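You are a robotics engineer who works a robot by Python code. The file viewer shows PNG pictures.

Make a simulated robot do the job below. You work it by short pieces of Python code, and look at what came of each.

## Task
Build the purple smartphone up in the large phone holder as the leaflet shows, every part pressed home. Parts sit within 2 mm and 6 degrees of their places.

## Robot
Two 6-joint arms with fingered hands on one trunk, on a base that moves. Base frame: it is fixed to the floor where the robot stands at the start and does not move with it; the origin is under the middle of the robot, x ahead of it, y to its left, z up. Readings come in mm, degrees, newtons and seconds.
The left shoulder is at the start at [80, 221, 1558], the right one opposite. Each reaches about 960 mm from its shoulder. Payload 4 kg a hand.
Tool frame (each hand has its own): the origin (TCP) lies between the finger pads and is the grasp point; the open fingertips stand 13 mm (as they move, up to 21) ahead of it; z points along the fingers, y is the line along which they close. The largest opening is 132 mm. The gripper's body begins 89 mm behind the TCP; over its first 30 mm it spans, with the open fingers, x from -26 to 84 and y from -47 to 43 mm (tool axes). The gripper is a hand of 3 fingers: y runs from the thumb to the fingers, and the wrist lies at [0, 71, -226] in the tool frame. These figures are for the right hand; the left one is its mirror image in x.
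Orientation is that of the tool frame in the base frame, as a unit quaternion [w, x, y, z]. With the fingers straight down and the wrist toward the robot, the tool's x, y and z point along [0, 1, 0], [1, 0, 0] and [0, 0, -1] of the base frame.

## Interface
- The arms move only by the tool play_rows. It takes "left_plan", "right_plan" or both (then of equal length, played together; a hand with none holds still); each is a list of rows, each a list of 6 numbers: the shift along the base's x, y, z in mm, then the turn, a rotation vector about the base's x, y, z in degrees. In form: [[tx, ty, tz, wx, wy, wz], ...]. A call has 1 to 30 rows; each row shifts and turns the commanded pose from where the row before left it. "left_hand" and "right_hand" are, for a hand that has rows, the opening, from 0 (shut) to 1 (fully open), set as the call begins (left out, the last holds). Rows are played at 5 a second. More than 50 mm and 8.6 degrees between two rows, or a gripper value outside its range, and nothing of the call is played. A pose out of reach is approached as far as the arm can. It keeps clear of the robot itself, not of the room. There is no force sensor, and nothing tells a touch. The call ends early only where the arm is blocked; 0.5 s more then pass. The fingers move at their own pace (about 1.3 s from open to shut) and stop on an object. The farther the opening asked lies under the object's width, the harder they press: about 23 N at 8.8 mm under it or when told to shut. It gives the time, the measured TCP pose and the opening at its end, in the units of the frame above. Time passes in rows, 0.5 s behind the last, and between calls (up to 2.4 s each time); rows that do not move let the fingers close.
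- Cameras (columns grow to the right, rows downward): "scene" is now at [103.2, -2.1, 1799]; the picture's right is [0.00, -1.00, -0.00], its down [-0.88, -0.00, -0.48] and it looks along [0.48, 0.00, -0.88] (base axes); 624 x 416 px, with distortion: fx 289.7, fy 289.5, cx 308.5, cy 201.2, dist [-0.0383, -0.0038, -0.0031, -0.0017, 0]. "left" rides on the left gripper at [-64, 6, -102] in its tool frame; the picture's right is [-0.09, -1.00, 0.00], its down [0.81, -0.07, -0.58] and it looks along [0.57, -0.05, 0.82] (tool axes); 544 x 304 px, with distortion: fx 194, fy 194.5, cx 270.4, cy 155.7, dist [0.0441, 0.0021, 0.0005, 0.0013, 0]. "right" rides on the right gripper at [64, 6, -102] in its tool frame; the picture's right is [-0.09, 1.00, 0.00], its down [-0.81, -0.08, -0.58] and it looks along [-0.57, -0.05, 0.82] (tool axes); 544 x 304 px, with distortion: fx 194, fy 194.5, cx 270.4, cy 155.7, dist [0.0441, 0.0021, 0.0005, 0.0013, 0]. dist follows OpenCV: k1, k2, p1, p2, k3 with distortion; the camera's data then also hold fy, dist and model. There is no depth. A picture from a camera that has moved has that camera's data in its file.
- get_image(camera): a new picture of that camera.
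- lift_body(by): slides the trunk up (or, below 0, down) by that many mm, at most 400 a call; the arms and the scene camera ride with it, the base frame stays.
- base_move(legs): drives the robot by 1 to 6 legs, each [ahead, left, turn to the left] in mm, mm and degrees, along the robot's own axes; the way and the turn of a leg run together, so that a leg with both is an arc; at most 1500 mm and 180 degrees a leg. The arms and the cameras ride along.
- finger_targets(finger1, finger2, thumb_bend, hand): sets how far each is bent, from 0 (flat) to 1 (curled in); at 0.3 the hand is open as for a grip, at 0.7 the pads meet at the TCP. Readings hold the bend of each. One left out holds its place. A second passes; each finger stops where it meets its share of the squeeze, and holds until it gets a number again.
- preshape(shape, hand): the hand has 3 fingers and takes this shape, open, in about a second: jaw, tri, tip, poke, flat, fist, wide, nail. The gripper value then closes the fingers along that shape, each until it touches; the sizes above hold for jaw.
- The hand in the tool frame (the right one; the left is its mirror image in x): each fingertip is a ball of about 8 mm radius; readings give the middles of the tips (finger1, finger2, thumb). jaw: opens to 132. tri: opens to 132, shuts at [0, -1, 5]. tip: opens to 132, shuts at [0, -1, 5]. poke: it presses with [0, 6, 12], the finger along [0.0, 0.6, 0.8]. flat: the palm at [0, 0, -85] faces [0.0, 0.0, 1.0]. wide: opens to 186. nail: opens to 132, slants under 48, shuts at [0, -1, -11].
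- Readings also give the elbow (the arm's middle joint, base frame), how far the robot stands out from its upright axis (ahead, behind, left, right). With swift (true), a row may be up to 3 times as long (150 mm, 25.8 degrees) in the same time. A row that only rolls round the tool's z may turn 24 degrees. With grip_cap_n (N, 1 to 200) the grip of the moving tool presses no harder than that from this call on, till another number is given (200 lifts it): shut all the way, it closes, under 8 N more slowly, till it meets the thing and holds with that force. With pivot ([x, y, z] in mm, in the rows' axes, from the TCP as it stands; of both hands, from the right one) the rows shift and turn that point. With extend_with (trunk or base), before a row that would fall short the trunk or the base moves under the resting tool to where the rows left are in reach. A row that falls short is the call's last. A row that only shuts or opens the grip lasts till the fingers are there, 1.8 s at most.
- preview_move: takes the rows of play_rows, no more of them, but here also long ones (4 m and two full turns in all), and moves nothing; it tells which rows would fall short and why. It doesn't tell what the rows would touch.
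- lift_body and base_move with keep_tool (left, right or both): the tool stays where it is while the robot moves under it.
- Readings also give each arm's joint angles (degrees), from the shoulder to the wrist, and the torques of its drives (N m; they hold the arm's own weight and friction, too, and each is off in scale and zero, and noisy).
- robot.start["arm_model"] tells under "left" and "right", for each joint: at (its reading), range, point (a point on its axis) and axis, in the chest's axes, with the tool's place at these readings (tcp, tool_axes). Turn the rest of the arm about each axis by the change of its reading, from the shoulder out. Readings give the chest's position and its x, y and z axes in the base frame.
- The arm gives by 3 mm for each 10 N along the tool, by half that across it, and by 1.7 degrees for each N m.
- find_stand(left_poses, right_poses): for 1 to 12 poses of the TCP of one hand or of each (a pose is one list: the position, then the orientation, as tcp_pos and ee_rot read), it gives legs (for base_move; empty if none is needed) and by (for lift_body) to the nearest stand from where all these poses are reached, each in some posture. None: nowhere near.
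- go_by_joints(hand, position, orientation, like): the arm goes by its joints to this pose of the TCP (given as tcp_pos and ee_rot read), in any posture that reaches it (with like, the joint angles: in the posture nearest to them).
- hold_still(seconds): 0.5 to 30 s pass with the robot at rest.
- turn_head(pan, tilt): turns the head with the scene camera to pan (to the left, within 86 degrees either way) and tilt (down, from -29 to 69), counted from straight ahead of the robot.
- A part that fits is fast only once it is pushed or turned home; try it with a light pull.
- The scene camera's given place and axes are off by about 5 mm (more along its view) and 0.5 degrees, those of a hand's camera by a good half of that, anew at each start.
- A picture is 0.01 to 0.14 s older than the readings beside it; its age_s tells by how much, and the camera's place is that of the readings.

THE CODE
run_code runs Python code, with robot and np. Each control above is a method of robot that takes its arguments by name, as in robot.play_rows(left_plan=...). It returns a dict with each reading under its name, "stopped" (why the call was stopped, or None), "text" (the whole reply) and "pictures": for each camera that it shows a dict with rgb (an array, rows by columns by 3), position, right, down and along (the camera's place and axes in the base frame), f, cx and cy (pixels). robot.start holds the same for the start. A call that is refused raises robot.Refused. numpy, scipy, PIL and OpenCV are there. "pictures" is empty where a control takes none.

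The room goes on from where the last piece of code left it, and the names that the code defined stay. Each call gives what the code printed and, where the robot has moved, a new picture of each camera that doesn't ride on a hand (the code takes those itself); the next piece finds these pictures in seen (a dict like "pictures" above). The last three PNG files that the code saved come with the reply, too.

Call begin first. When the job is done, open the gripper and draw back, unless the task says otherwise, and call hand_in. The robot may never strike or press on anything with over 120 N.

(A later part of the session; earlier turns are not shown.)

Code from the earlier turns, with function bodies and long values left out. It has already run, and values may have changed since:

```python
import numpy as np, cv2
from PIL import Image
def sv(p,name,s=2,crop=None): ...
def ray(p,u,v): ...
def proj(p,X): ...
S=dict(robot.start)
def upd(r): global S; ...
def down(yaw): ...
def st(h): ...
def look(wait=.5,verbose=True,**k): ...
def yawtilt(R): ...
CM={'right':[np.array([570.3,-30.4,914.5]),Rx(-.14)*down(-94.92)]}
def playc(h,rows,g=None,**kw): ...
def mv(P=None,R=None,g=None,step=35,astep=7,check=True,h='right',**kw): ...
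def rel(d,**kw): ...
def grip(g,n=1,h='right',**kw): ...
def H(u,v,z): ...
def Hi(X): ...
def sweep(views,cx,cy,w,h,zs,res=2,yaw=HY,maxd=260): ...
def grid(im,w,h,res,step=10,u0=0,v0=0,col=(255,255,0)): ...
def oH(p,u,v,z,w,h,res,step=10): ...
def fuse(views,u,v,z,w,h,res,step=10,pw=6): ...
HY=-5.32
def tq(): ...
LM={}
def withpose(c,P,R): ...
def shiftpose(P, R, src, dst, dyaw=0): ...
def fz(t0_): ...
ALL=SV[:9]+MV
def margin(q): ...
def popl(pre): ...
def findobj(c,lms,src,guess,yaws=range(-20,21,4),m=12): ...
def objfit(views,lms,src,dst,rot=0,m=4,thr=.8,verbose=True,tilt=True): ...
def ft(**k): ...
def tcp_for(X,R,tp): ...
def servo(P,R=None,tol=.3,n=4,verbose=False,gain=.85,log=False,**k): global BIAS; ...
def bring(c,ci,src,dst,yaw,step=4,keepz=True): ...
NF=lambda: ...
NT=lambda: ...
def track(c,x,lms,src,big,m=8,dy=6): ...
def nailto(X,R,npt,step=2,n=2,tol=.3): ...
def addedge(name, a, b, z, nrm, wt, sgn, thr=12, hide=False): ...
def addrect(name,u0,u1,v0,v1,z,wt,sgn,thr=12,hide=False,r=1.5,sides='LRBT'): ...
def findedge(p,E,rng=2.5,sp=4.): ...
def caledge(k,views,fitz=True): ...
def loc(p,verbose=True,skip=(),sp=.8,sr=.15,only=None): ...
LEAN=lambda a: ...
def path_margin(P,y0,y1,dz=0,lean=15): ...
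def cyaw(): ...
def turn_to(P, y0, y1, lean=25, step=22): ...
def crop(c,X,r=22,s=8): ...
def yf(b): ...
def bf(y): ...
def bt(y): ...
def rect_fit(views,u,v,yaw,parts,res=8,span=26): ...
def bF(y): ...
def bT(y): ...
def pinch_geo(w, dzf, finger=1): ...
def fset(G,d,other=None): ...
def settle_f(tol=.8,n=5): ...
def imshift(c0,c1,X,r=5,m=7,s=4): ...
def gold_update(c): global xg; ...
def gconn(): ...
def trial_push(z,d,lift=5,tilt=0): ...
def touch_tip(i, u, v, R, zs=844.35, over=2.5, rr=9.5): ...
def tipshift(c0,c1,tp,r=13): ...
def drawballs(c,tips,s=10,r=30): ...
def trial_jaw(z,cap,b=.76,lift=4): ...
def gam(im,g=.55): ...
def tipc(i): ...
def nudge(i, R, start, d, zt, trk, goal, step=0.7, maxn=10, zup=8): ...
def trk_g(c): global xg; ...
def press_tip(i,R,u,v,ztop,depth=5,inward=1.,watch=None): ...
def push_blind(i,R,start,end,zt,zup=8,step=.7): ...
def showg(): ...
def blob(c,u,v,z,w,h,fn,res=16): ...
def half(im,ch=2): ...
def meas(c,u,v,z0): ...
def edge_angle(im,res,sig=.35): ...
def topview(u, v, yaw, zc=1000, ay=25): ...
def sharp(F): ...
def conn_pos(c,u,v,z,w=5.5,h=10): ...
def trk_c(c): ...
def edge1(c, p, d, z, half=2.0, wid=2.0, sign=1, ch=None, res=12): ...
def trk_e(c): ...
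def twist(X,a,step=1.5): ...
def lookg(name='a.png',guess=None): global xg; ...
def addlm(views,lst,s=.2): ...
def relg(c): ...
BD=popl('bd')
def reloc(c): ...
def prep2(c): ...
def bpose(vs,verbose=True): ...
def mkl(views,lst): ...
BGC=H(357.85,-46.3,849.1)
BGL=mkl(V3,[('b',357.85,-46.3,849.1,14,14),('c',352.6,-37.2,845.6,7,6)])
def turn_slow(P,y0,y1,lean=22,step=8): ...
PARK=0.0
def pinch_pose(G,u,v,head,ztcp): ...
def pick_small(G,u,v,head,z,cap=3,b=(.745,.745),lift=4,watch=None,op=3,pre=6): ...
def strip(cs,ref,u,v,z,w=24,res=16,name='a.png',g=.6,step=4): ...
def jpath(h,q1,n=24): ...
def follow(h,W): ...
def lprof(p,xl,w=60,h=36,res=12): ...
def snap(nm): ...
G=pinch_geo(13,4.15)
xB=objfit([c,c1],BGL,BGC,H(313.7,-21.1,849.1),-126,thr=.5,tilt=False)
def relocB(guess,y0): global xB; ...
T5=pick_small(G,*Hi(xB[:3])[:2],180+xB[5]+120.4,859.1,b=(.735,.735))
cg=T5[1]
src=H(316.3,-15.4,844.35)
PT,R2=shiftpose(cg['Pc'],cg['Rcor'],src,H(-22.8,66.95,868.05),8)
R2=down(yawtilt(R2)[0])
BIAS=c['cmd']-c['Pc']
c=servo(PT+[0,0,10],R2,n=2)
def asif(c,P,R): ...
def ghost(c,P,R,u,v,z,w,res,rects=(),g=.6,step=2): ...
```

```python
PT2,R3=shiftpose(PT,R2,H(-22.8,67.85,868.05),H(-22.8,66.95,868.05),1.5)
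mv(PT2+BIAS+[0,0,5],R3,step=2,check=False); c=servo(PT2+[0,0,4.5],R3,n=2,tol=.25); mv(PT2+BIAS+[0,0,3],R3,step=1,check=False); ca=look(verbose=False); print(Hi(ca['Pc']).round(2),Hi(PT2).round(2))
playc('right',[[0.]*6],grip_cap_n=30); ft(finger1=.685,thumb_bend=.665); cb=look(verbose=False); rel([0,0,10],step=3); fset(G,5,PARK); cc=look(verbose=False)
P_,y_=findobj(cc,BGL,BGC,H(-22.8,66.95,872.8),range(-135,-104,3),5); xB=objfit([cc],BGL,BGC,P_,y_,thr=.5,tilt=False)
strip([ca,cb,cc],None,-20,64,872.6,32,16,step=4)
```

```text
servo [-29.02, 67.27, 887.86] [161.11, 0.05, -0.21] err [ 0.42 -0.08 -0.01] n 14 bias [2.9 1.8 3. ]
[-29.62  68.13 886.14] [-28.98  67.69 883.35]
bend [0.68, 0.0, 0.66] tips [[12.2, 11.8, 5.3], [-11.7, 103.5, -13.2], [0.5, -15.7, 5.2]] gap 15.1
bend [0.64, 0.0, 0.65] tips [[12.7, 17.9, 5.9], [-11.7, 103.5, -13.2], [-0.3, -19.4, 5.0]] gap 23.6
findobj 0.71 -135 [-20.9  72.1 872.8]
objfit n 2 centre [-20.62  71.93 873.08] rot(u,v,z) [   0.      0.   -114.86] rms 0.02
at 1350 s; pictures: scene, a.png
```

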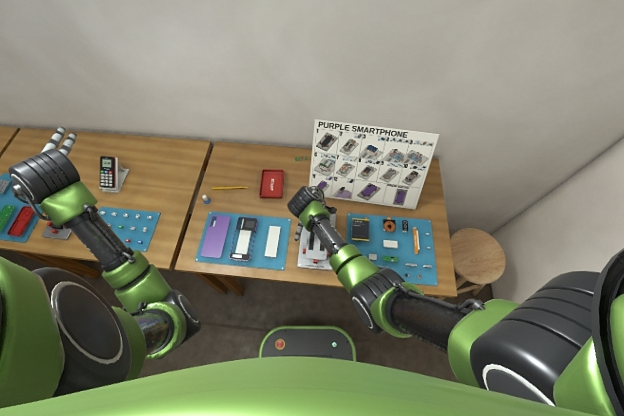

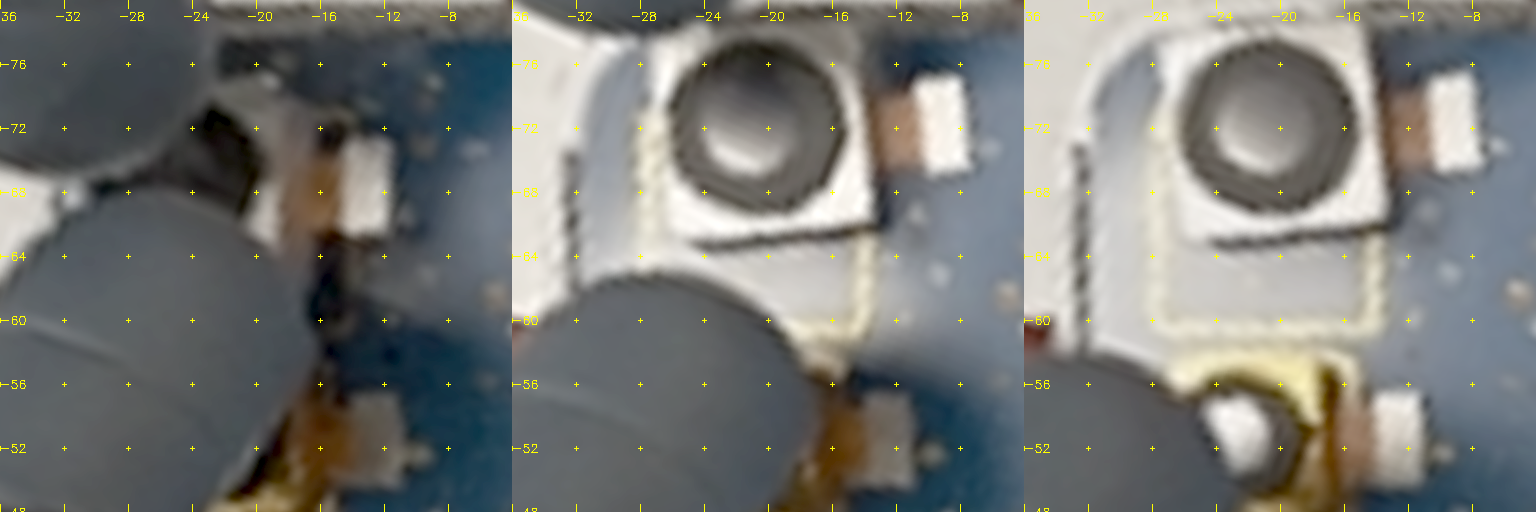

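```python
mv(CM['right'][0]+[0,0,8]); playc('right',[[0.]*6],grip_cap_n=200); ft(finger1=0,finger2=0,thumb_bend=.66); settle_f(); RB=down(HY+150)
def lookB(guess=None,y0=None):
    global xB
    mv(H(-36,64,896)+BIAS,RB); c=look(verbose=False); g=np.r_[xB[:2],872.8] if guess is None else guess; y0=xB[5] if y0 is None else y0
    P_,y_=findobj(c,BGL,BGC,g,np.arange(y0-9,y0+10,3),5); x=objfit([c],BGL,BGC,P_,y0,thr=.5,tilt=False,verbose=False)
    o,d=ray(c,*proj(c,x[:3])[0]); x[:3]=o+d*(872.7-o[2])/d[2]; xB=x; print('big at',Hi(x[:3]).round(2),round(x[5]+120.4,1))
    Image.fromarray(ghost(c,c['Pc'],c['Rcor'],-20,66,872.7,32,20,[(-22.8,66.95,13,13)],g=.9)).save('a.png'); return c
c=lookB()
c=push_blind(2,RB,(-5.5,71.0),(-10.2,71.0),883.8); c=lookB()
```

```text
bend [0.26, 0.0, 0.67] tips [[11.8, 78.8, 0.8], [-11.7, 103.5, -13.2], [0.5, -14.5, 5.0]] gap 80.8
findobj 0.66 -111.85536907313954 [-20.6  71.9 872.8]
big at [-20.63  72.09 872.7 ] 5.2
servo [-12.37, 58.86, 885.48] [150.25, 0.48, -0.34] err [-0.38  0.42 -0.18] n 16 bias [2.  2.  2.8]
  tip [-11.32  71.3  883.88] [-0.2, -16.3, 3.9] [ 0.5  0.8  0.1  0.8 -0.1 -0.1 -0. ]
findobj 0.71 -121.19986400332367 [-21.9  72.  872.8]
big at [-22.03  72.02 872.7 ] 4.6
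at 1364 s; pictures: scene, a.png
```

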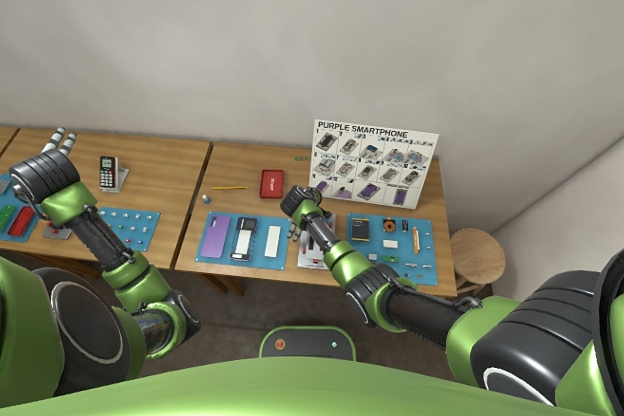

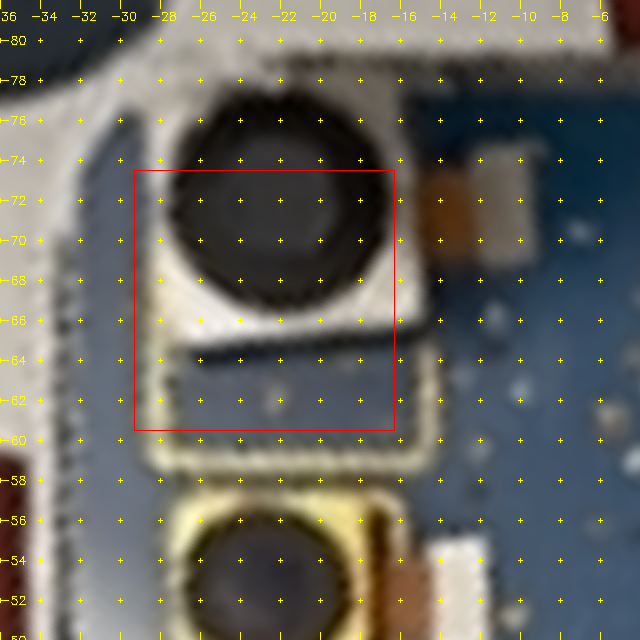

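```python
c=push_blind(2,RB,(-20.0,87),(-20.3,81.5),883.2); c=lookB(H(-22,69,872.8),-118)
```

```text
servo [-28.32, 72.6, 885.02] [150.38, 0.45, -0.32] err [ 0.27 -0.19 -0.32] n 15 bias [2.3 1.3 2.8]
  tip [-20.97  81.65 883.17] [-0.2, -16.3, 3.9] [ 1.1 -0.9 -0.5 -0.3  0.   0.1  0.1]
findobj 0.74 -115 [-21.9  70.3 872.8]
big at [-22.01  70.4  872.7 ] 4.9
at 1374 s; pictures: scene, a.png
```

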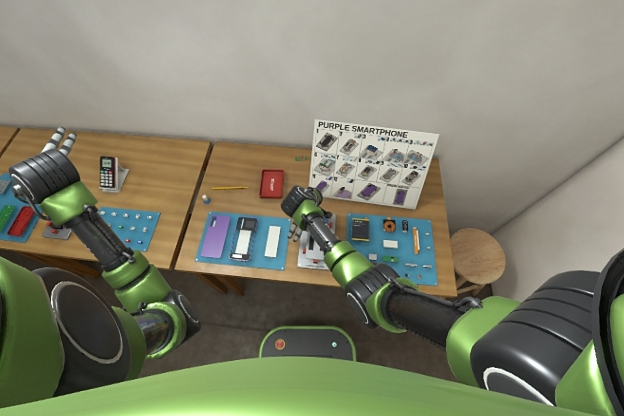

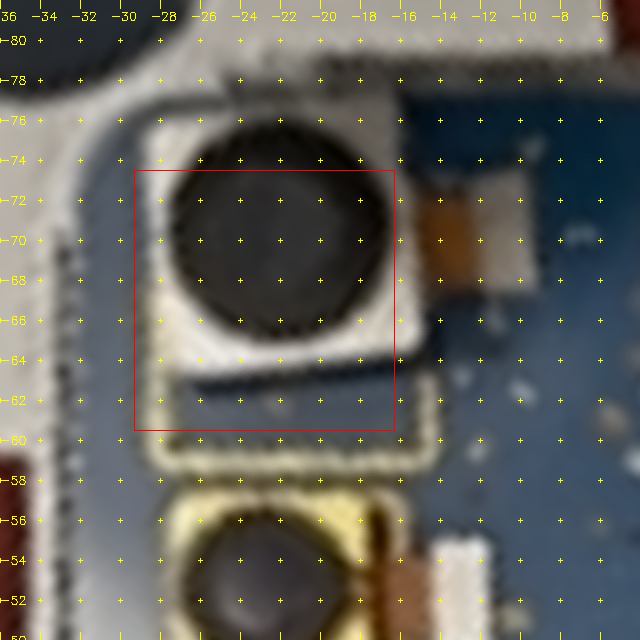

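```python
c=push_blind(2,RB,(-17.7,84),(-18.2,79.0),883.2); c=lookB(H(-22,68,872.8),-120)
```

```text
servo [-26.22, 69.5, 884.5] [150.37, 0.18, -0.11] err [ 0.35 -0.4   0.2 ] n 17 bias [2.5 1.2 3.4]
  tip [-18.59  80.24 883.45] [-0.2, -16.3, 3.9] [-0.   0.1  0.9  0.4  0.1 -0.1  0.1]
findobj 0.75 -114 [-22.2  69.4 872.8]
big at [-22.27  69.59 872.7 ] 3.6
at 1383 s; pictures: scene, a.png
```

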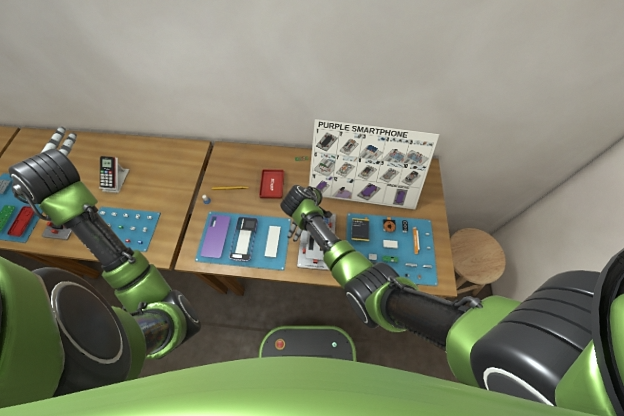

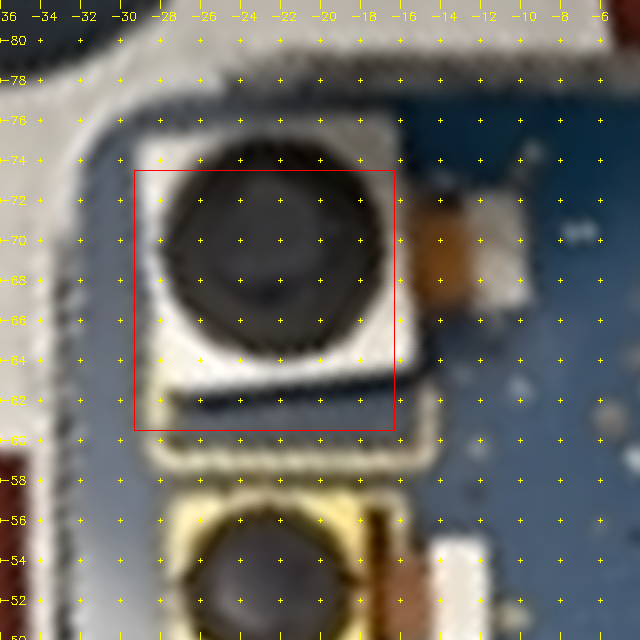

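```python
def push_to(i,R,start,end,zt,zup=8,step=.7,tol=.25,n=4,tp=None):
    if tp is None: tp=tipc(i); tp[2]=0
    P=tcp_for(H(*start,zt),R,tp); D=H(*end,zt)-H(*start,zt); L=np.linalg.norm(D); D/=L
    mv(P+BIAS+[0,0,zup],R); mv(P+BIAS+[0,0,1.5],R,step=3,check=False); c=servo(P+[0,0,1.5],R,n=1); mv(P+BIAS,R,step=1,check=False); t0_=tq()
    mv(CM['right'][0]+D*(L-.8),step=step,check=False)
    for k in range(n):
        c=look(verbose=False); X=c['Pc']+c['Rcor'].apply(tp); e=H(*end,zt)-X; a=e@D; print('  tip',Hi(X).round(2))
        if a<tol or k==n-1: break
        mv(CM['right'][0]+D*min(a*.8,.8)+(e-a*D)*.5,step=step,check=False)
    mv(CM['right'][0]-D*2,check=False); rel([0,0,zup],step=4,check=False); return c
c=push_to(2,RB,(-18.0,83),(-18.6,77.6),883.2); c=lookB(H(-22.5,67.5,872.8),-120)
```

```text
servo [-26.49, 68.84, 884.89] [150.47, 0.11, -0.42] err [ 0.02 -0.34 -0.19] n 17 bias [2.3 1.1 3.3]
  tip [-19.15  79.38 883.42]
  tip [-18.26  78.78 883.29]
  tip [-18.11  77.6  883.26]
findobj 0.78 -117 [-23.   65.5 872.8]
big at [-23.07  65.43 872.7 ] 3.3
at 1395 s; pictures: scene, a.png
```

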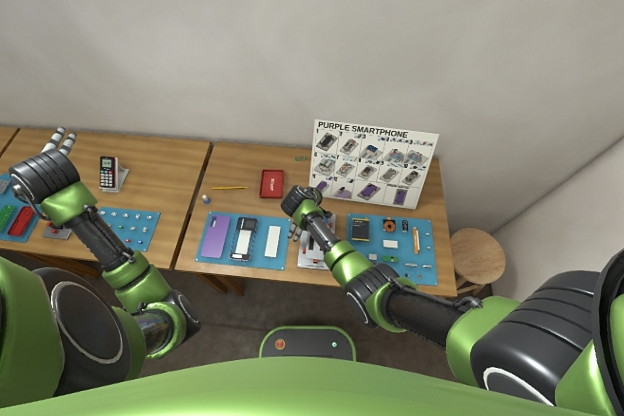

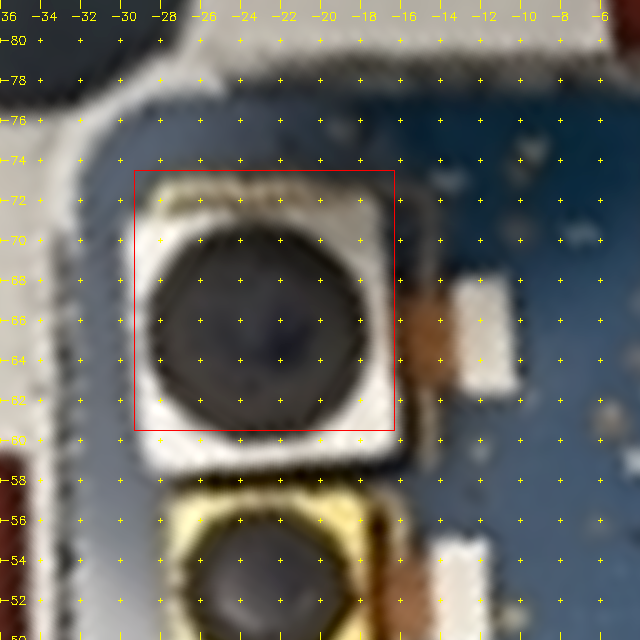

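```python
def press_tip(i,R,u,v,ztop,depth=4.5,inward=0.,step=1.,watch=None):
    playc('right',[[0.]*6],grip_cap_n=200)
    tp=tipc(i); tp[2]=14.; tp[1]-=inward*(1 if i<2 else -1)
    P=tcp_for(H(u,v,ztop),R,tp); mv(P+BIAS+[0,0,7],R); mv(P+BIAS+[0,0,2],R,step=3,check=False); c=servo(P+[0,0,2],R,n=2); t0_=tq(); out=[c]; b=CM['right'][0]-c['Pc']
    for d in np.arange(0.5,depth+.1,step):
        mv(P+b-[0,0,d],step=1.3,check=False); c=look(verbose=False,wait=0,sp=2.5); out.append(c); e=Hi(c['Pc'])-Hi(P)
        print(' d',d,e.round(2),c['nfid'],'F',round(fz(t0_),1),S['right_fingertips'][i], '' if watch is None else watch(c))
        if abs(S['right_fingertips'][i][1]-tipc(i)[1])>2.5 or np.hypot(*e[:2])>2.: print('slip'); break
    upd(robot.hold_still(seconds=.5)); mv(P+b+[0,0,10],step=4,check=False); return out
ft(finger1=.67,finger2=0,thumb_bend=.3); settle_f(); print(S['right_fingertips'])
o=press_tip(0,RB,-22.9,66.2,872.8,4.5,watch=lambda c:round(edge1(c,(-12.4,63.3),(0,1),869.2)[0],2))
ft(finger1=0,finger2=0,thumb_bend=.55); settle_f(); c=lookB(H(-22.8,66.5,872.8),-117); bpose([c]); relg(c)
```

```text
bend [0.43, 0.0, 0.3] tips [[12.1, 49.4, 14.8], [-11.7, 103.5, -13.2], [0.1, -73.8, 5.3]] gap 109.4
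[[12.6, 14.8, 5.7], [-11.7, 103.5, -13.2], [-0.3, -75.1, 3.3]]
servo [-26.03, 84.46, 888.78] [149.88, -0.13, -0.22] err [-0.11  0.27  0.02] n 12 bias [1.5 2.2 3.2]
 d 0.5 [-0.62 -0.19 -0.49] 12 F -0.9 [13.0, 12.9, 4.2] 64.05
 d 1.5 [-0.72  0.31  0.29] 12 F 5.4 [11.1, 12.4, 4.8] 64.97
 d 2.5 [-1.62 -0.69  1.11] 12 F 2.5 [12.3, 12.4, 6.3] 65.13
 d 3.5 [-0.35  1.01 -2.81] 11 F 8.8 [11.7, 14.0, 4.1] 64.47
 d 4.5 [-2.1  -1.39  0.62] 11 F 5.5 [12.2, 11.4, 5.8] 64.55
slip
bend [0.32, 0.0, 0.55] tips [[11.5, 70.8, 4.7], [-11.7, 103.5, -13.2], [0.1, -33.5, 3.9]] gap 91.0
findobj 0.86 -114 [-23.   66.6 872.8]
big at [-23.06  66.68 872.7 ] 5.3
objfit n 6 centre [ -0.15  54.57 867.65] rot(u,v,z) [ 0.   -0.    0.08] rms 0.05
body [-23.24  52.34] conn [-14.34  52.56] yaw 2.5 15
at 1414 s; pictures: scene, a.png
```

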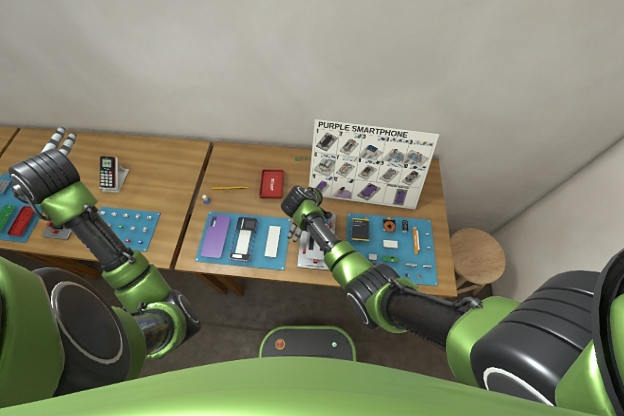

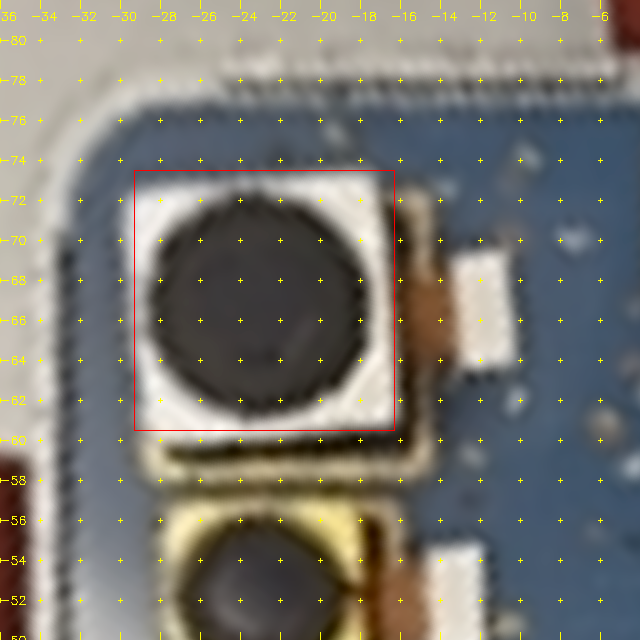

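```python
def press_board(u=8,v=54,yaw=150,ds=(0,1.5,3,4.5,5.5)):
    keep=popl('bd')
    mv(H(u,v,900),HY+yaw); grip(13/132,2,grip_cap_n=200); settle_f()
    c=servo(H(u,v,886),down(HY+yaw),n=1); bpose([c]); b=CM['right'][0]-c['Pc']; t0_=tq()
    for d in ds:
        mv(H(u,v,882.2-d)+b,step=1.5,check=False); c=look(verbose=False,wait=0,sp=2.5)
        print(d,Hi(c['Pc']).round(2),c['nfid'],'F',round(fz(t0_),1),end=' '); bpose([c])
    mv(H(u,v,895)+b,step=4,check=False); c=look(verbose=False); bpose([c]); LM.update(keep)
BD.pop('bdBig',None); BD.pop('bdDots',None)
mv(CM['right'][0]+[0,0,10]); press_board()
ft(finger1=0,finger2=0,thumb_bend=.55); settle_f(); c=lookB(); relg(c)
```

```text
servo [8.52, 54.24, 887.65] [150.66, 0.27, -0.4] err [-0.19  0.54 -1.65] n 14 bias [1.9 1.8 3.8]
objfit n 2 centre [  0.29  54.41 868.69] rot(u,v,z) [-0.    0.   -0.43] rms 0.02
0 [  7.99  53.86 882.69] 13 F -0.9 objfit n 3 centre [  0.28  54.47 868.69] rot(u,v,z) [-0.    0.   -0.43] rms 0.03
1.5 [  7.86  53.96 881.91] 14 F 2.1 objfit n 3 centre [  0.33  54.51 868.74] rot(u,v,z) [-0.   0.  -0.5] rms 0.04
3 [  8.17  54.22 881.69] 13 F 5.2 objfit n 3 centre [  0.64  54.67 868.72] rot(u,v,z) [-0.    0.   -0.39] rms 0.03
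4.5 [  8.1   54.14 881.38] 14 F 6.9 objfit n 3 centre [  0.68  54.68 868.76] rot(u,v,z) [-0.    0.   -0.42] rms 0.04
5.5 [  8.02  54.08 881.71] 13 F 8.4 objfit n 3 centre [  0.62  54.68 868.66] rot(u,v,z) [-0.   0.  -0.4] rms 0.04
objfit n 4 centre [  0.3   54.63 867.97] rot(u,v,z) [-0.   -0.    0.06] rms 0.07
bend [0.26, 0.27, 0.56] tips [[11.9, 78.9, 1.2], [-11.9, 77.8, 1.2], [0.6, -34.3, 3.8]] gap 98.0
findobj 0.86 -112.1446607841429 [-22.7  66.8 872.8]
big at [-22.81  66.92 872.7 ] 5.3
body [-22.95  52.56] conn [-14.05  52.79] yaw 2.5 15
at 1432 s; pictures: scene, a.png
```

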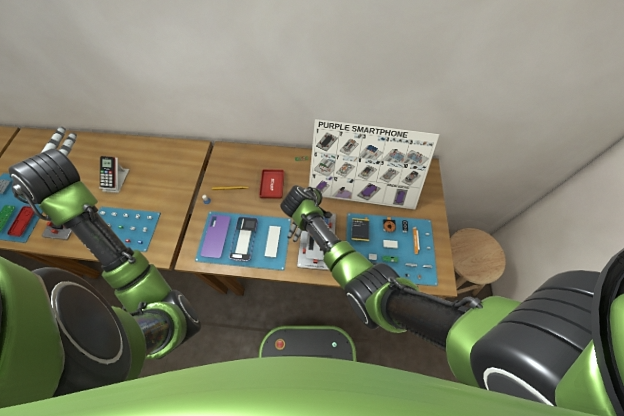

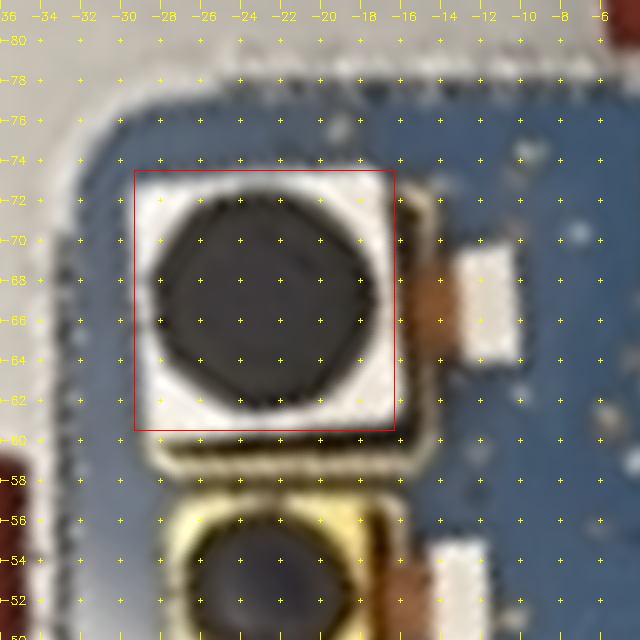

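```python
ft(finger1=.67,finger2=0,thumb_bend=.3); settle_f()
def probe_z(i,R,u,v,zs):
    tp=tipc(i); tp[2]=14.; P=tcp_for(H(u,v,zs[0]),R,tp); mv(P+BIAS+[0,0,7],R); mv(P+BIAS+[0,0,.5],R,step=3,check=False); c=servo(P+[0,0,.5],R,n=2); t0_=tq(); b=CM['right'][0]-c['Pc']
    for z in zs:
        mv(np.r_[P[:2],z+14]+b,step=1,check=False); c=look(verbose=False,sp=2); print(' z',z,Hi(c['Pc']+c['Rcor'].apply(tp)).round(2),round(fz(t0_),1))
    mv(P+b+[0,0,10],step=4,check=False)
probe_z(0,RB,-10.8,52.3,[870,869.3,868.6,867.9,867.2])
```

```text
bend [0.47, 0.0, 0.3] tips [[12.5, 43.4, 12.9], [-11.9, 102.7, -13.2], [0.4, -73.9, 3.9]] gap 103.5
servo [-15.26, 69.44, 884.38] [149.95, 0.1, 0.02] err [-0.17 -0.4   0.12] n 15 bias [1.3 2.1 3.3]
 z 870 [-11.14  52.39 870.33] 1.5
 z 869.3 [-10.07  52.49 869.42] 0.2
 z 868.6 [-11.01  52.28 868.99] 1.2
 z 867.9 [-10.5   52.19 868.42] 7.6
 z 867.2 [-10.51  52.17 868.18] 7.0
at 1447 s; pictures: scene
```

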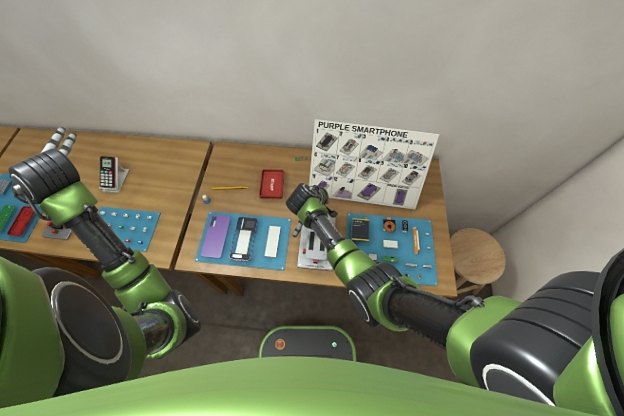

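```python
mv(H(-10,52,905)); G=pinch_geo(8,1.5,finger=2); print(G); fset(G,5,PARK)
mv(H(315,-100,900),HY+120,step=35); settle_f(); V4=[]
for u,v,z,y in [(318,-108,882,140),(318,-108,882,100),(318,-109,882,119)]:
    mv(H(u,v,z),HY+y); V4.append(look(verbose=False)); print(V4[-1]['nfid'],(V4[-1]['cmd']-V4[-1]['Pc']).round(2))
BIAS=V4[-1]['cmd']-V4[-1]['Pc']; VB=V4+ALL
print('top',sweep(VB,*H(315,-104.7,0)[:2],7,7,np.arange(853,859,.2),res=4),'conn',sweep(VB,*H(323.2,-104.7,0)[:2],4,7,np.arange(851,857,.2),res=4))
Image.fromarray(np.hstack([grid(gam(fuse(VB,318,-104.7,z,22,22,28,0),.6),22,22,28,2,318,-104.7) for z in (853.6,856)])).save('a.png'); sv(V4[-1],'b.png',2)
```

```text
{'skew': np.float64(-29.322012899332872), 'yF': np.float64(10.182255650525349), 'yT': np.float64(-11.182255650525349), 'cen': array([-6.19287312, -0.15661334]), 'f': 2}
bend [0.32, 0.41, 0.65] tips [[12.3, 72.4, 3.9], [-11.7, 52.7, 14.7], [0.2, -17.5, 4.5]] gap 75.3
7 [0.94 1.37 3.15]
6 [1.15 0.82 4.24]
5 [1.5  0.99 4.25]
top (np.float64(856.0000000000007), 10, 0.36) conn (np.float64(853.6000000000006), 10, 0.92)
at 1459 s; pictures: scene, a.png, b.png
```

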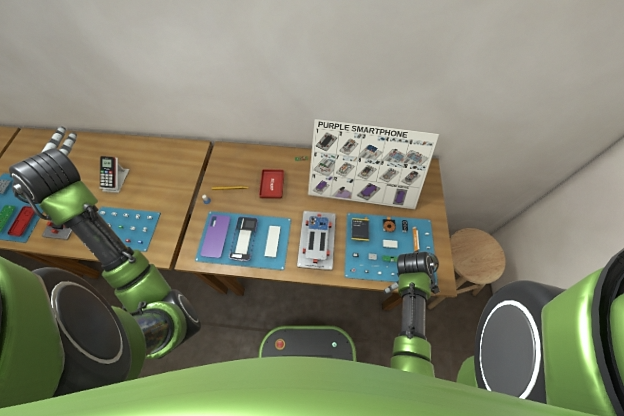

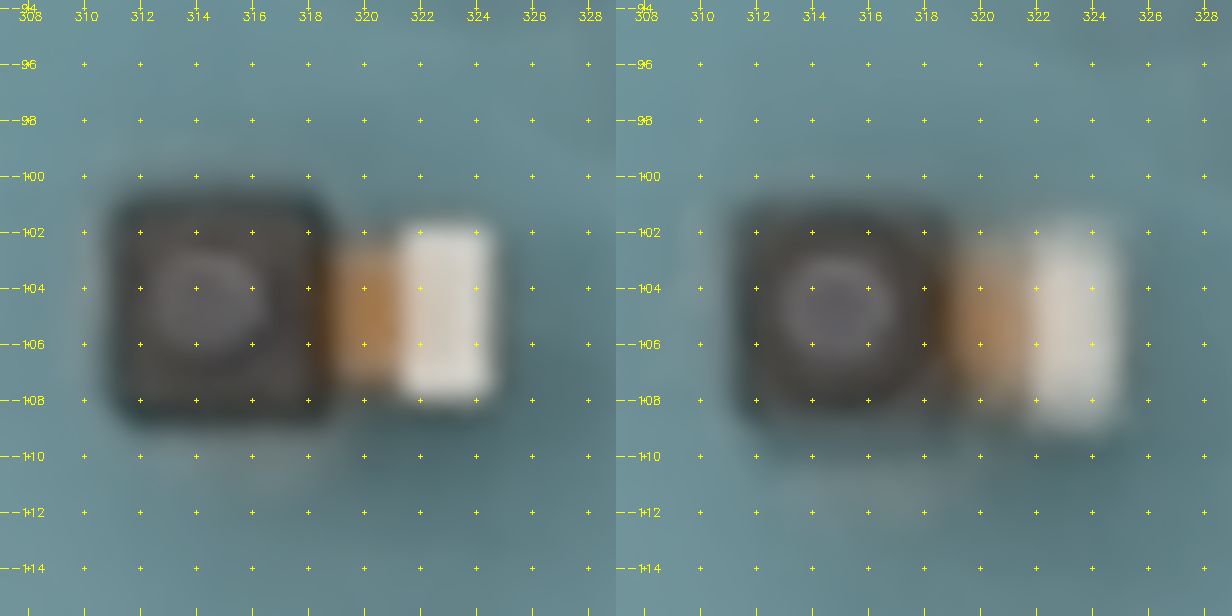

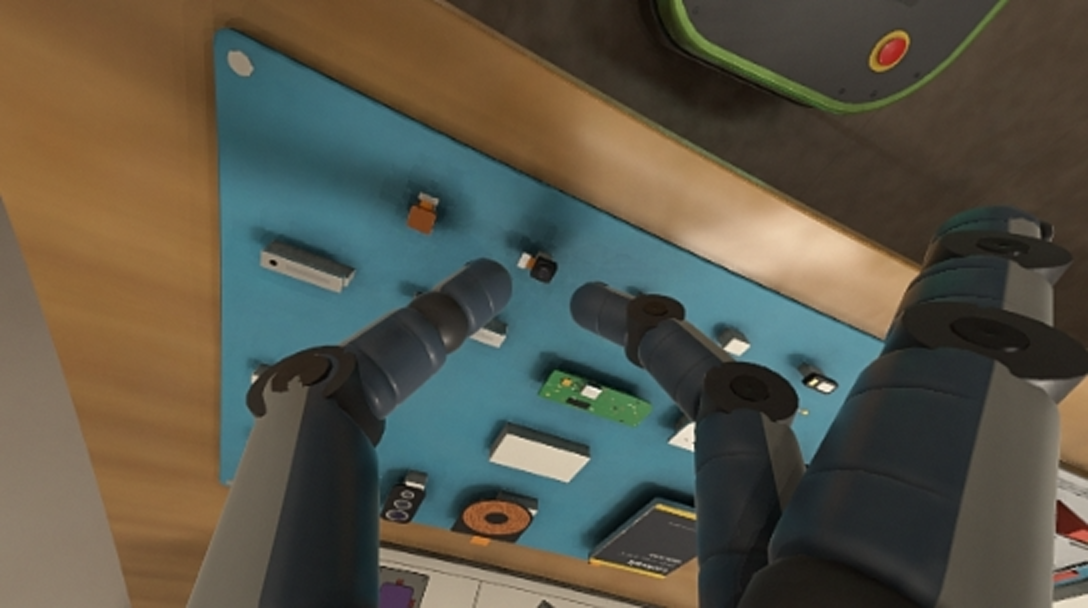

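```python
addlm(VB,[('frontcam',360,-104.7,855.3,12,12),('blk',323,-104.9,853.6,8,10)])
KC=H(314.9,-104.85,855.7); KL=mkl(V4,[('b',314.9,-104.85,855.7,11,11),('c',323,-104.9,853.6,7,9)])
def pick_ball(G,u,v,head,z,cap=2,over=2.5,lift=1.5,op=2.5,drop=None):
    playc('right',[[0.]*6],grip_cap_n=30); fset(G,op+1,PARK)
    P,R=pinch_pose(G,u,v,head,z); mv(P+BIAS+[0,0,14],R); settle_f(); servo(P+[0,0,14],R,n=1); mv(P+BIAS+[0,0,3],R,step=3,check=False); servo(P+[0,0,3],R,n=1)
    mv(P+BIAS,R,step=1.5,check=False); ca=servo(P,R,n=2,tol=.3)
    if drop: popl(drop)
    playc('right',[[0.]*6],grip_cap_n=cap); fset(G,-over,PARK); settle_f(); cb=look(verbose=False,wait=0); t1=S['right_fingertips']
    rel([0,0,lift],step=1,check=False); cd=look(verbose=False); upd(robot.hold_still(seconds=2)); ce=look(verbose=False,wait=0)
    print('P',Hi(P).round(2),[Hi(c['Pc']).round(2).tolist() for c in (ca,cb,cd,ce)],t1,S['right_fingertips'])
    return [ca,cb,cd,ce]
G=pinch_geo(8,1.2,finger=2)
T6=pick_ball(G,314.9,-104.85,90,862.0,drop='blk')
strip(T6,T6[1],317,-104.8,855.7,22,18,step=2)
```

```text
bend [0.0, 0.66, 0.66] tips [[11.6, 104.7, -12.9], [-12.7, 15.4, 5.5], [0.1, -15.3, 3.6]] gap 105.7
servo [317.93, -109.88, 876.36] [119.43, 0.25, -0.67] err [-0.43  0.18 -0.36] n 7 bias [1.3 1.1 3.7]
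servo [318.16, -110.39, 864.82] [119.85, 0.19, -0.34] err [0.09 0.35 0.18] n 7 bias [1.1 1.  3.7]
servo [317.68, -110.15, 861.64] [119.06, 0.14, -0.0] err [-0.19 -0.09  0.36] n 8 bias [1.4 1.8 3.8]
bend [0.0, 0.67, 0.67] tips [[12.7, 105.1, -13.1], [-11.1, 12.9, 6.7], [-0.5, -12.8, 3.2]] gap 104.7
P [ 317.79 -110.33  862.  ] [[317.68, -110.15, 861.64], [317.63, -110.07, 861.81], [317.7, -110.15, 863.37], [317.28, -109.12, 863.35]] [[12.7, 105.1, -13.1], [-11.4, 12.2, 6.1], [-0.5, -12.8, 3.2]] [[12.7, 105.1, -13.1], [-12.1, 8.9, 6.2], [-0.7, -9.5, 3.7]]
at 1475 s; pictures: scene, a.png
```

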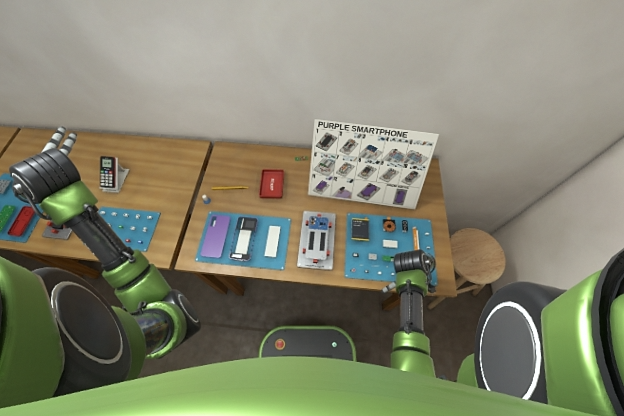

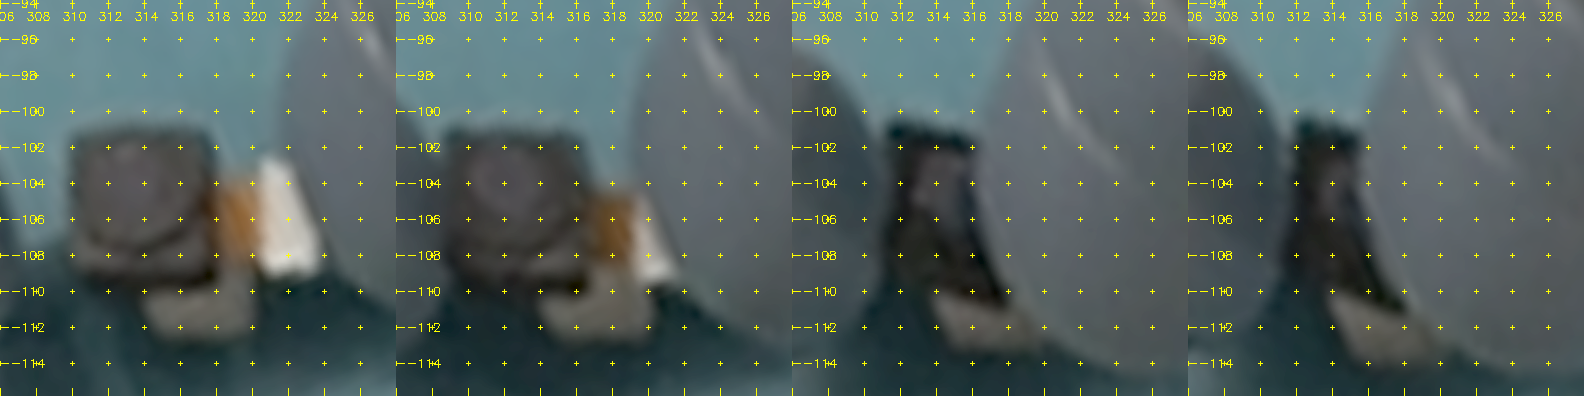

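```python
upd(robot.hold_still(seconds=1.5)); ca=look(verbose=False); rel([0,0,1.5],step=1,check=False); cb=look(verbose=False); print(Hi(ca['Pc']).round(2),Hi(cb['Pc']).round(2),S['right_fingertips'])
Image.fromarray(np.hstack([gam(crop(c,c['Pc']+c['Rcor'].apply([-6,0,8]),17,11),.5) for c in (T6[0],T6[3],ca,cb)])).save('a.png')
```

```text
[ 317.27 -109.23  863.42] [ 317.47 -109.61  864.63] [[12.7, 105.1, -13.1], [-12.1, 8.9, 6.2], [-0.7, -9.5, 3.7]]
at 1478 s; pictures: scene, a.png
```

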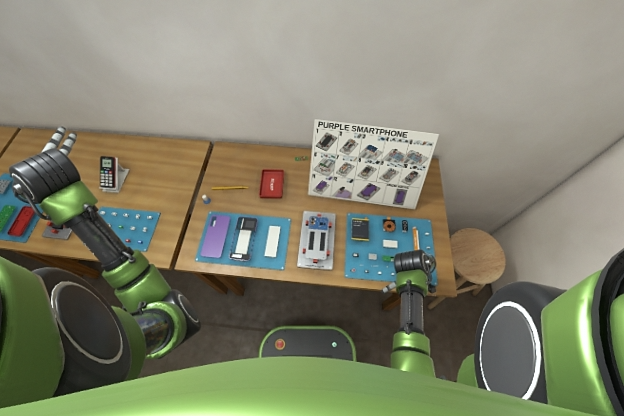

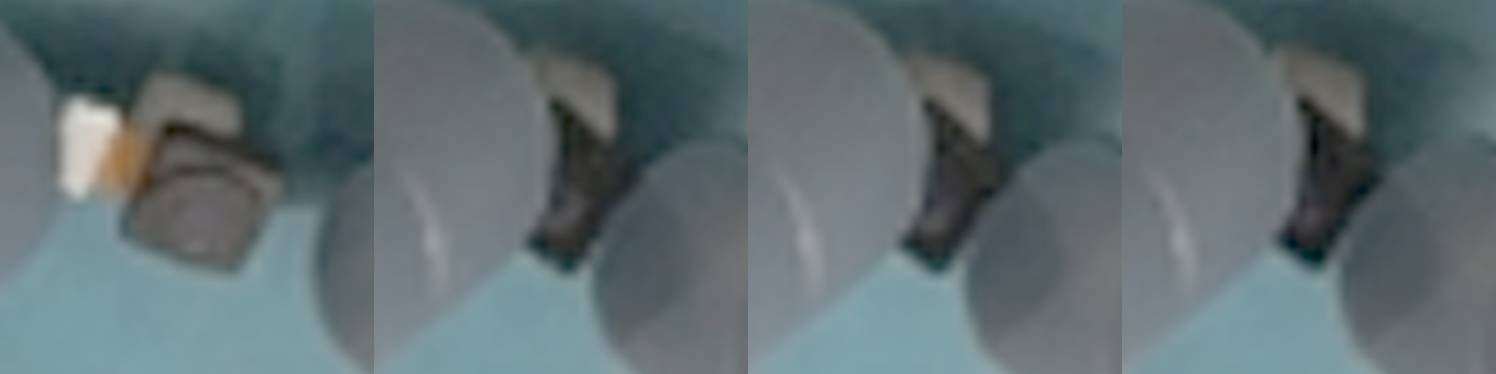

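```python
rel([0,0,6],step=1.5,check=False); cc=look(verbose=False); upd(robot.hold_still(seconds=3)); cd=look(verbose=False); print(Hi(cc['Pc']).round(2),S['right_fingertips'])
Image.fromarray(np.hstack([gam(crop(c,c['Pc']+c['Rcor'].apply([-6,0,8]),17,14),.45) for c in (cb,cc,cd)])).save('a.png')
strip([cb,cc,cd],T6[3],315,-104.8,855.7,22,22,'b.png',.45,2)
```

```text
[ 317.28 -110.03  870.79] [[12.7, 105.1, -13.1], [-12.1, 8.9, 6.2], [-0.7, -9.5, 3.7]]
at 1483 s; pictures: scene, a.png, b.png
```

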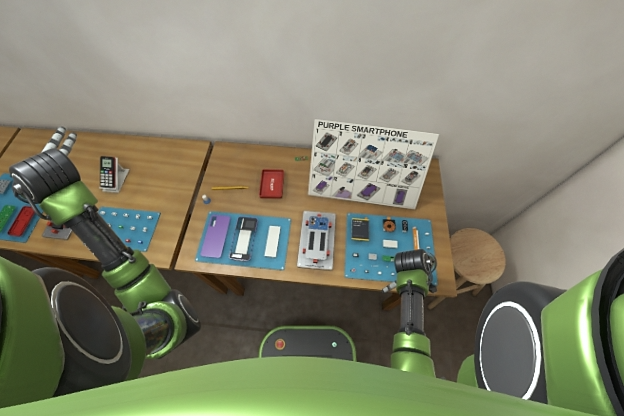

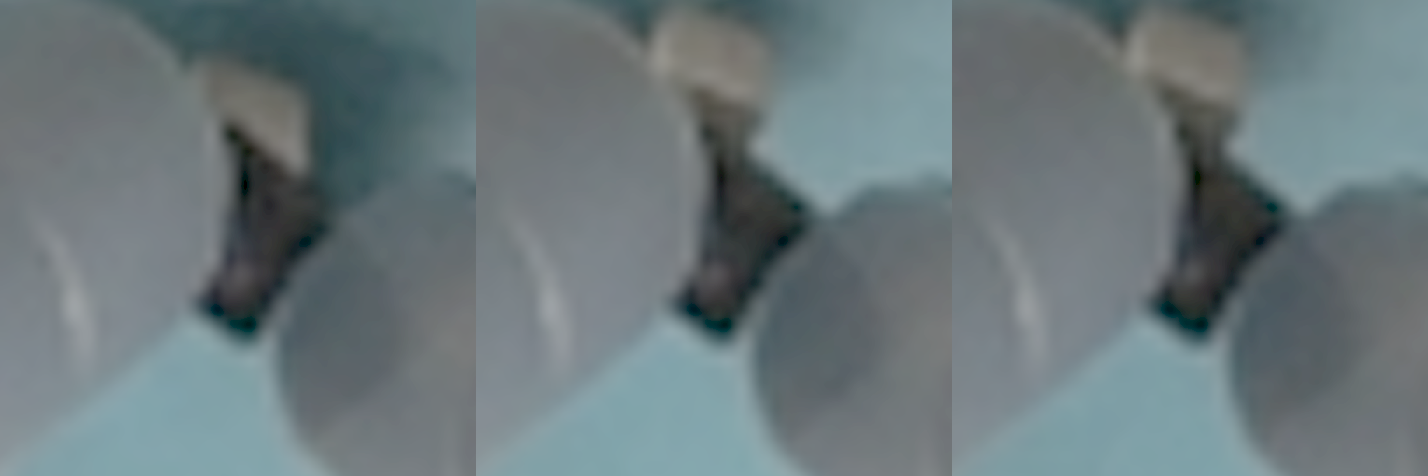

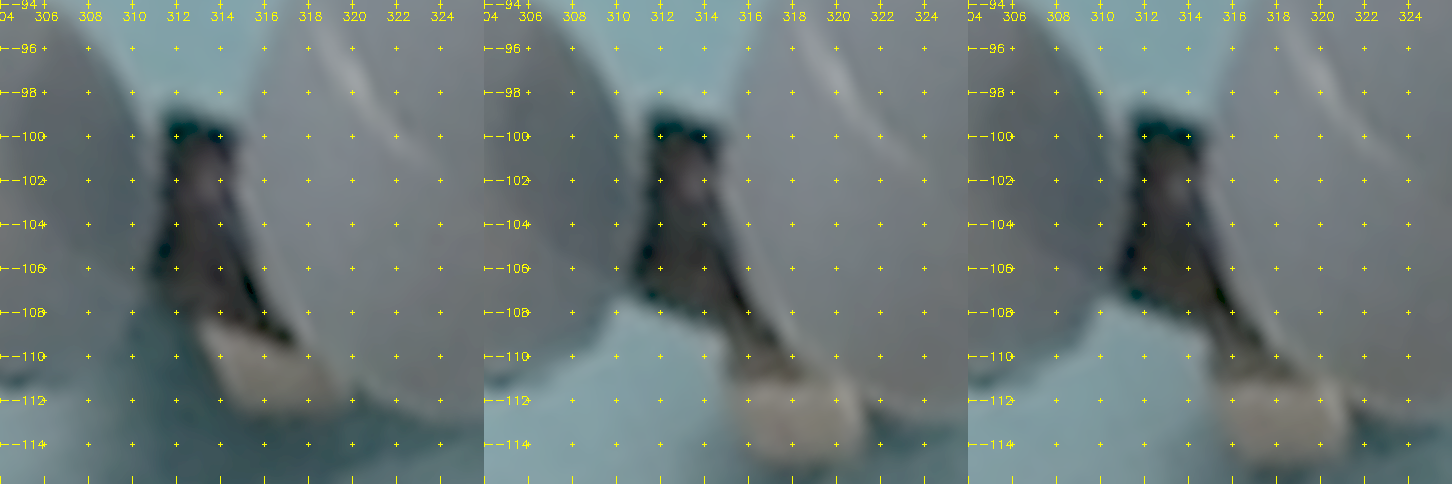

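```python
cg=T6[3]; PT,R2=shiftpose(cg['Pc'],cg['Rcor'],H(311.8,-103.8,0),H(-22.8,40.45,0),4); R2=down(yawtilt(R2)[0]); PT[2]=885; print(Hi(PT),yawtilt(R2)-[HY,0,0])
mv(H(317,-109,905),step=8); mv(PT+[0,0,20],R2,step=15,astep=2); c=look(verbose=False); BIAS=c['cmd']-c['Pc']
mv(PT+BIAS+[0,0,6],R2,step=4); c0=servo(PT+[0,0,6],R2,n=2)
mv(PT+BIAS+[0,0,1.5],R2,step=2,check=False); c1=servo(PT+[0,0,1.5],R2,n=1); mv(PT+BIAS,R2,step=1,check=False); c2=look(verbose=False); print(Hi(c2['Pc']).round(2),S['right_fingertips'])
Image.fromarray(np.hstack([gam(crop(c,c['Pc']+c['Rcor'].apply([-6,0,10]),20,10),.5) for c in (cd,c0,c1,c2)])).save('a.png')
```

```text
[-16.96171328  35.5268178  885.        ] [122.9734725   0.          0.       ]
servo [-17.16, 35.11, 890.57] [123.24, -0.01, 0.2] err [ 0.39 -0.24  0.43] n 14 bias [1.4 1.6 3.2]
servo [-16.14, 35.53, 886.29] [123.13, -0.11, -0.09] err [0.07 0.82 0.21] n 15 bias [1.  1.9 3.6]
[-17.12  35.03 885.04] [[12.7, 105.1, -13.1], [-12.1, 8.8, 5.1], [-0.7, -9.5, 3.7]]
at 1499 s; pictures: scene, a.png
```

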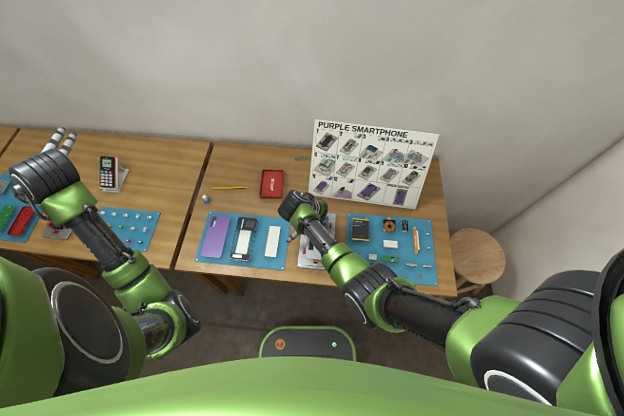

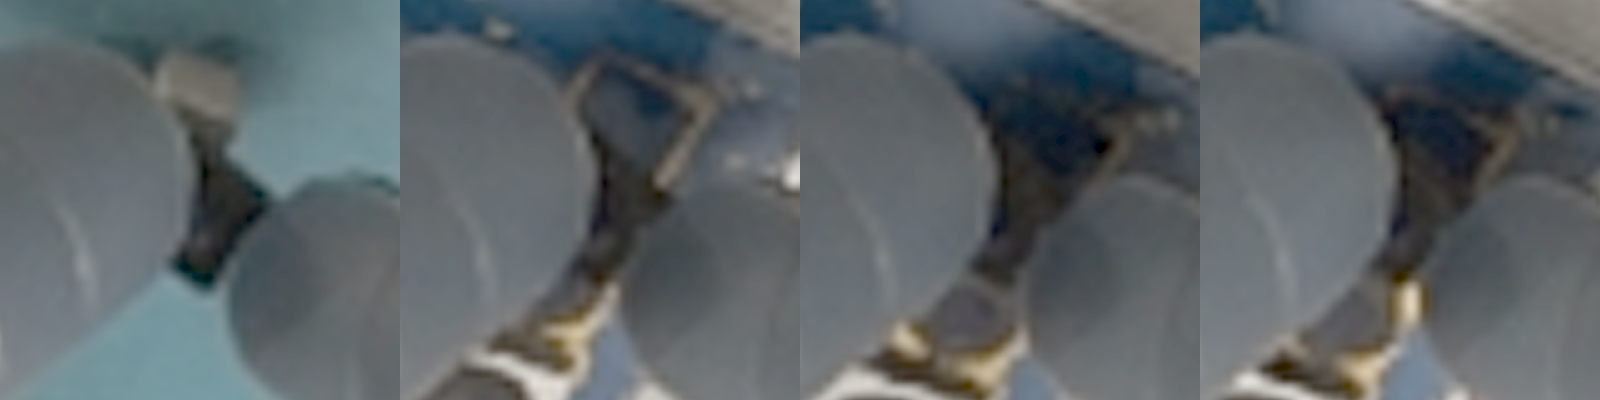

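```python
fset(G,1.5); settle_f(); c3=look(verbose=False); fset(G,6); settle_f(); c4=look(verbose=False); rel([0,0,10],step=3); c5=look(verbose=False)
strip([c2,c3,c4,c5],None,-20,42,871.4,30,13,g=.55,step=5)
```

```text
bend [0.0, 0.68, 0.67] tips [[12.7, 105.1, -13.1], [-11.6, 12.4, 6.3], [0.2, -12.9, 4.4]] gap 105.3
bend [0.0, 0.65, 0.64] tips [[12.7, 105.1, -13.1], [-12.2, 14.7, 5.6], [-0.4, -17.6, 3.9]] gap 109.6
at 1507 s; pictures: scene, a.png
```

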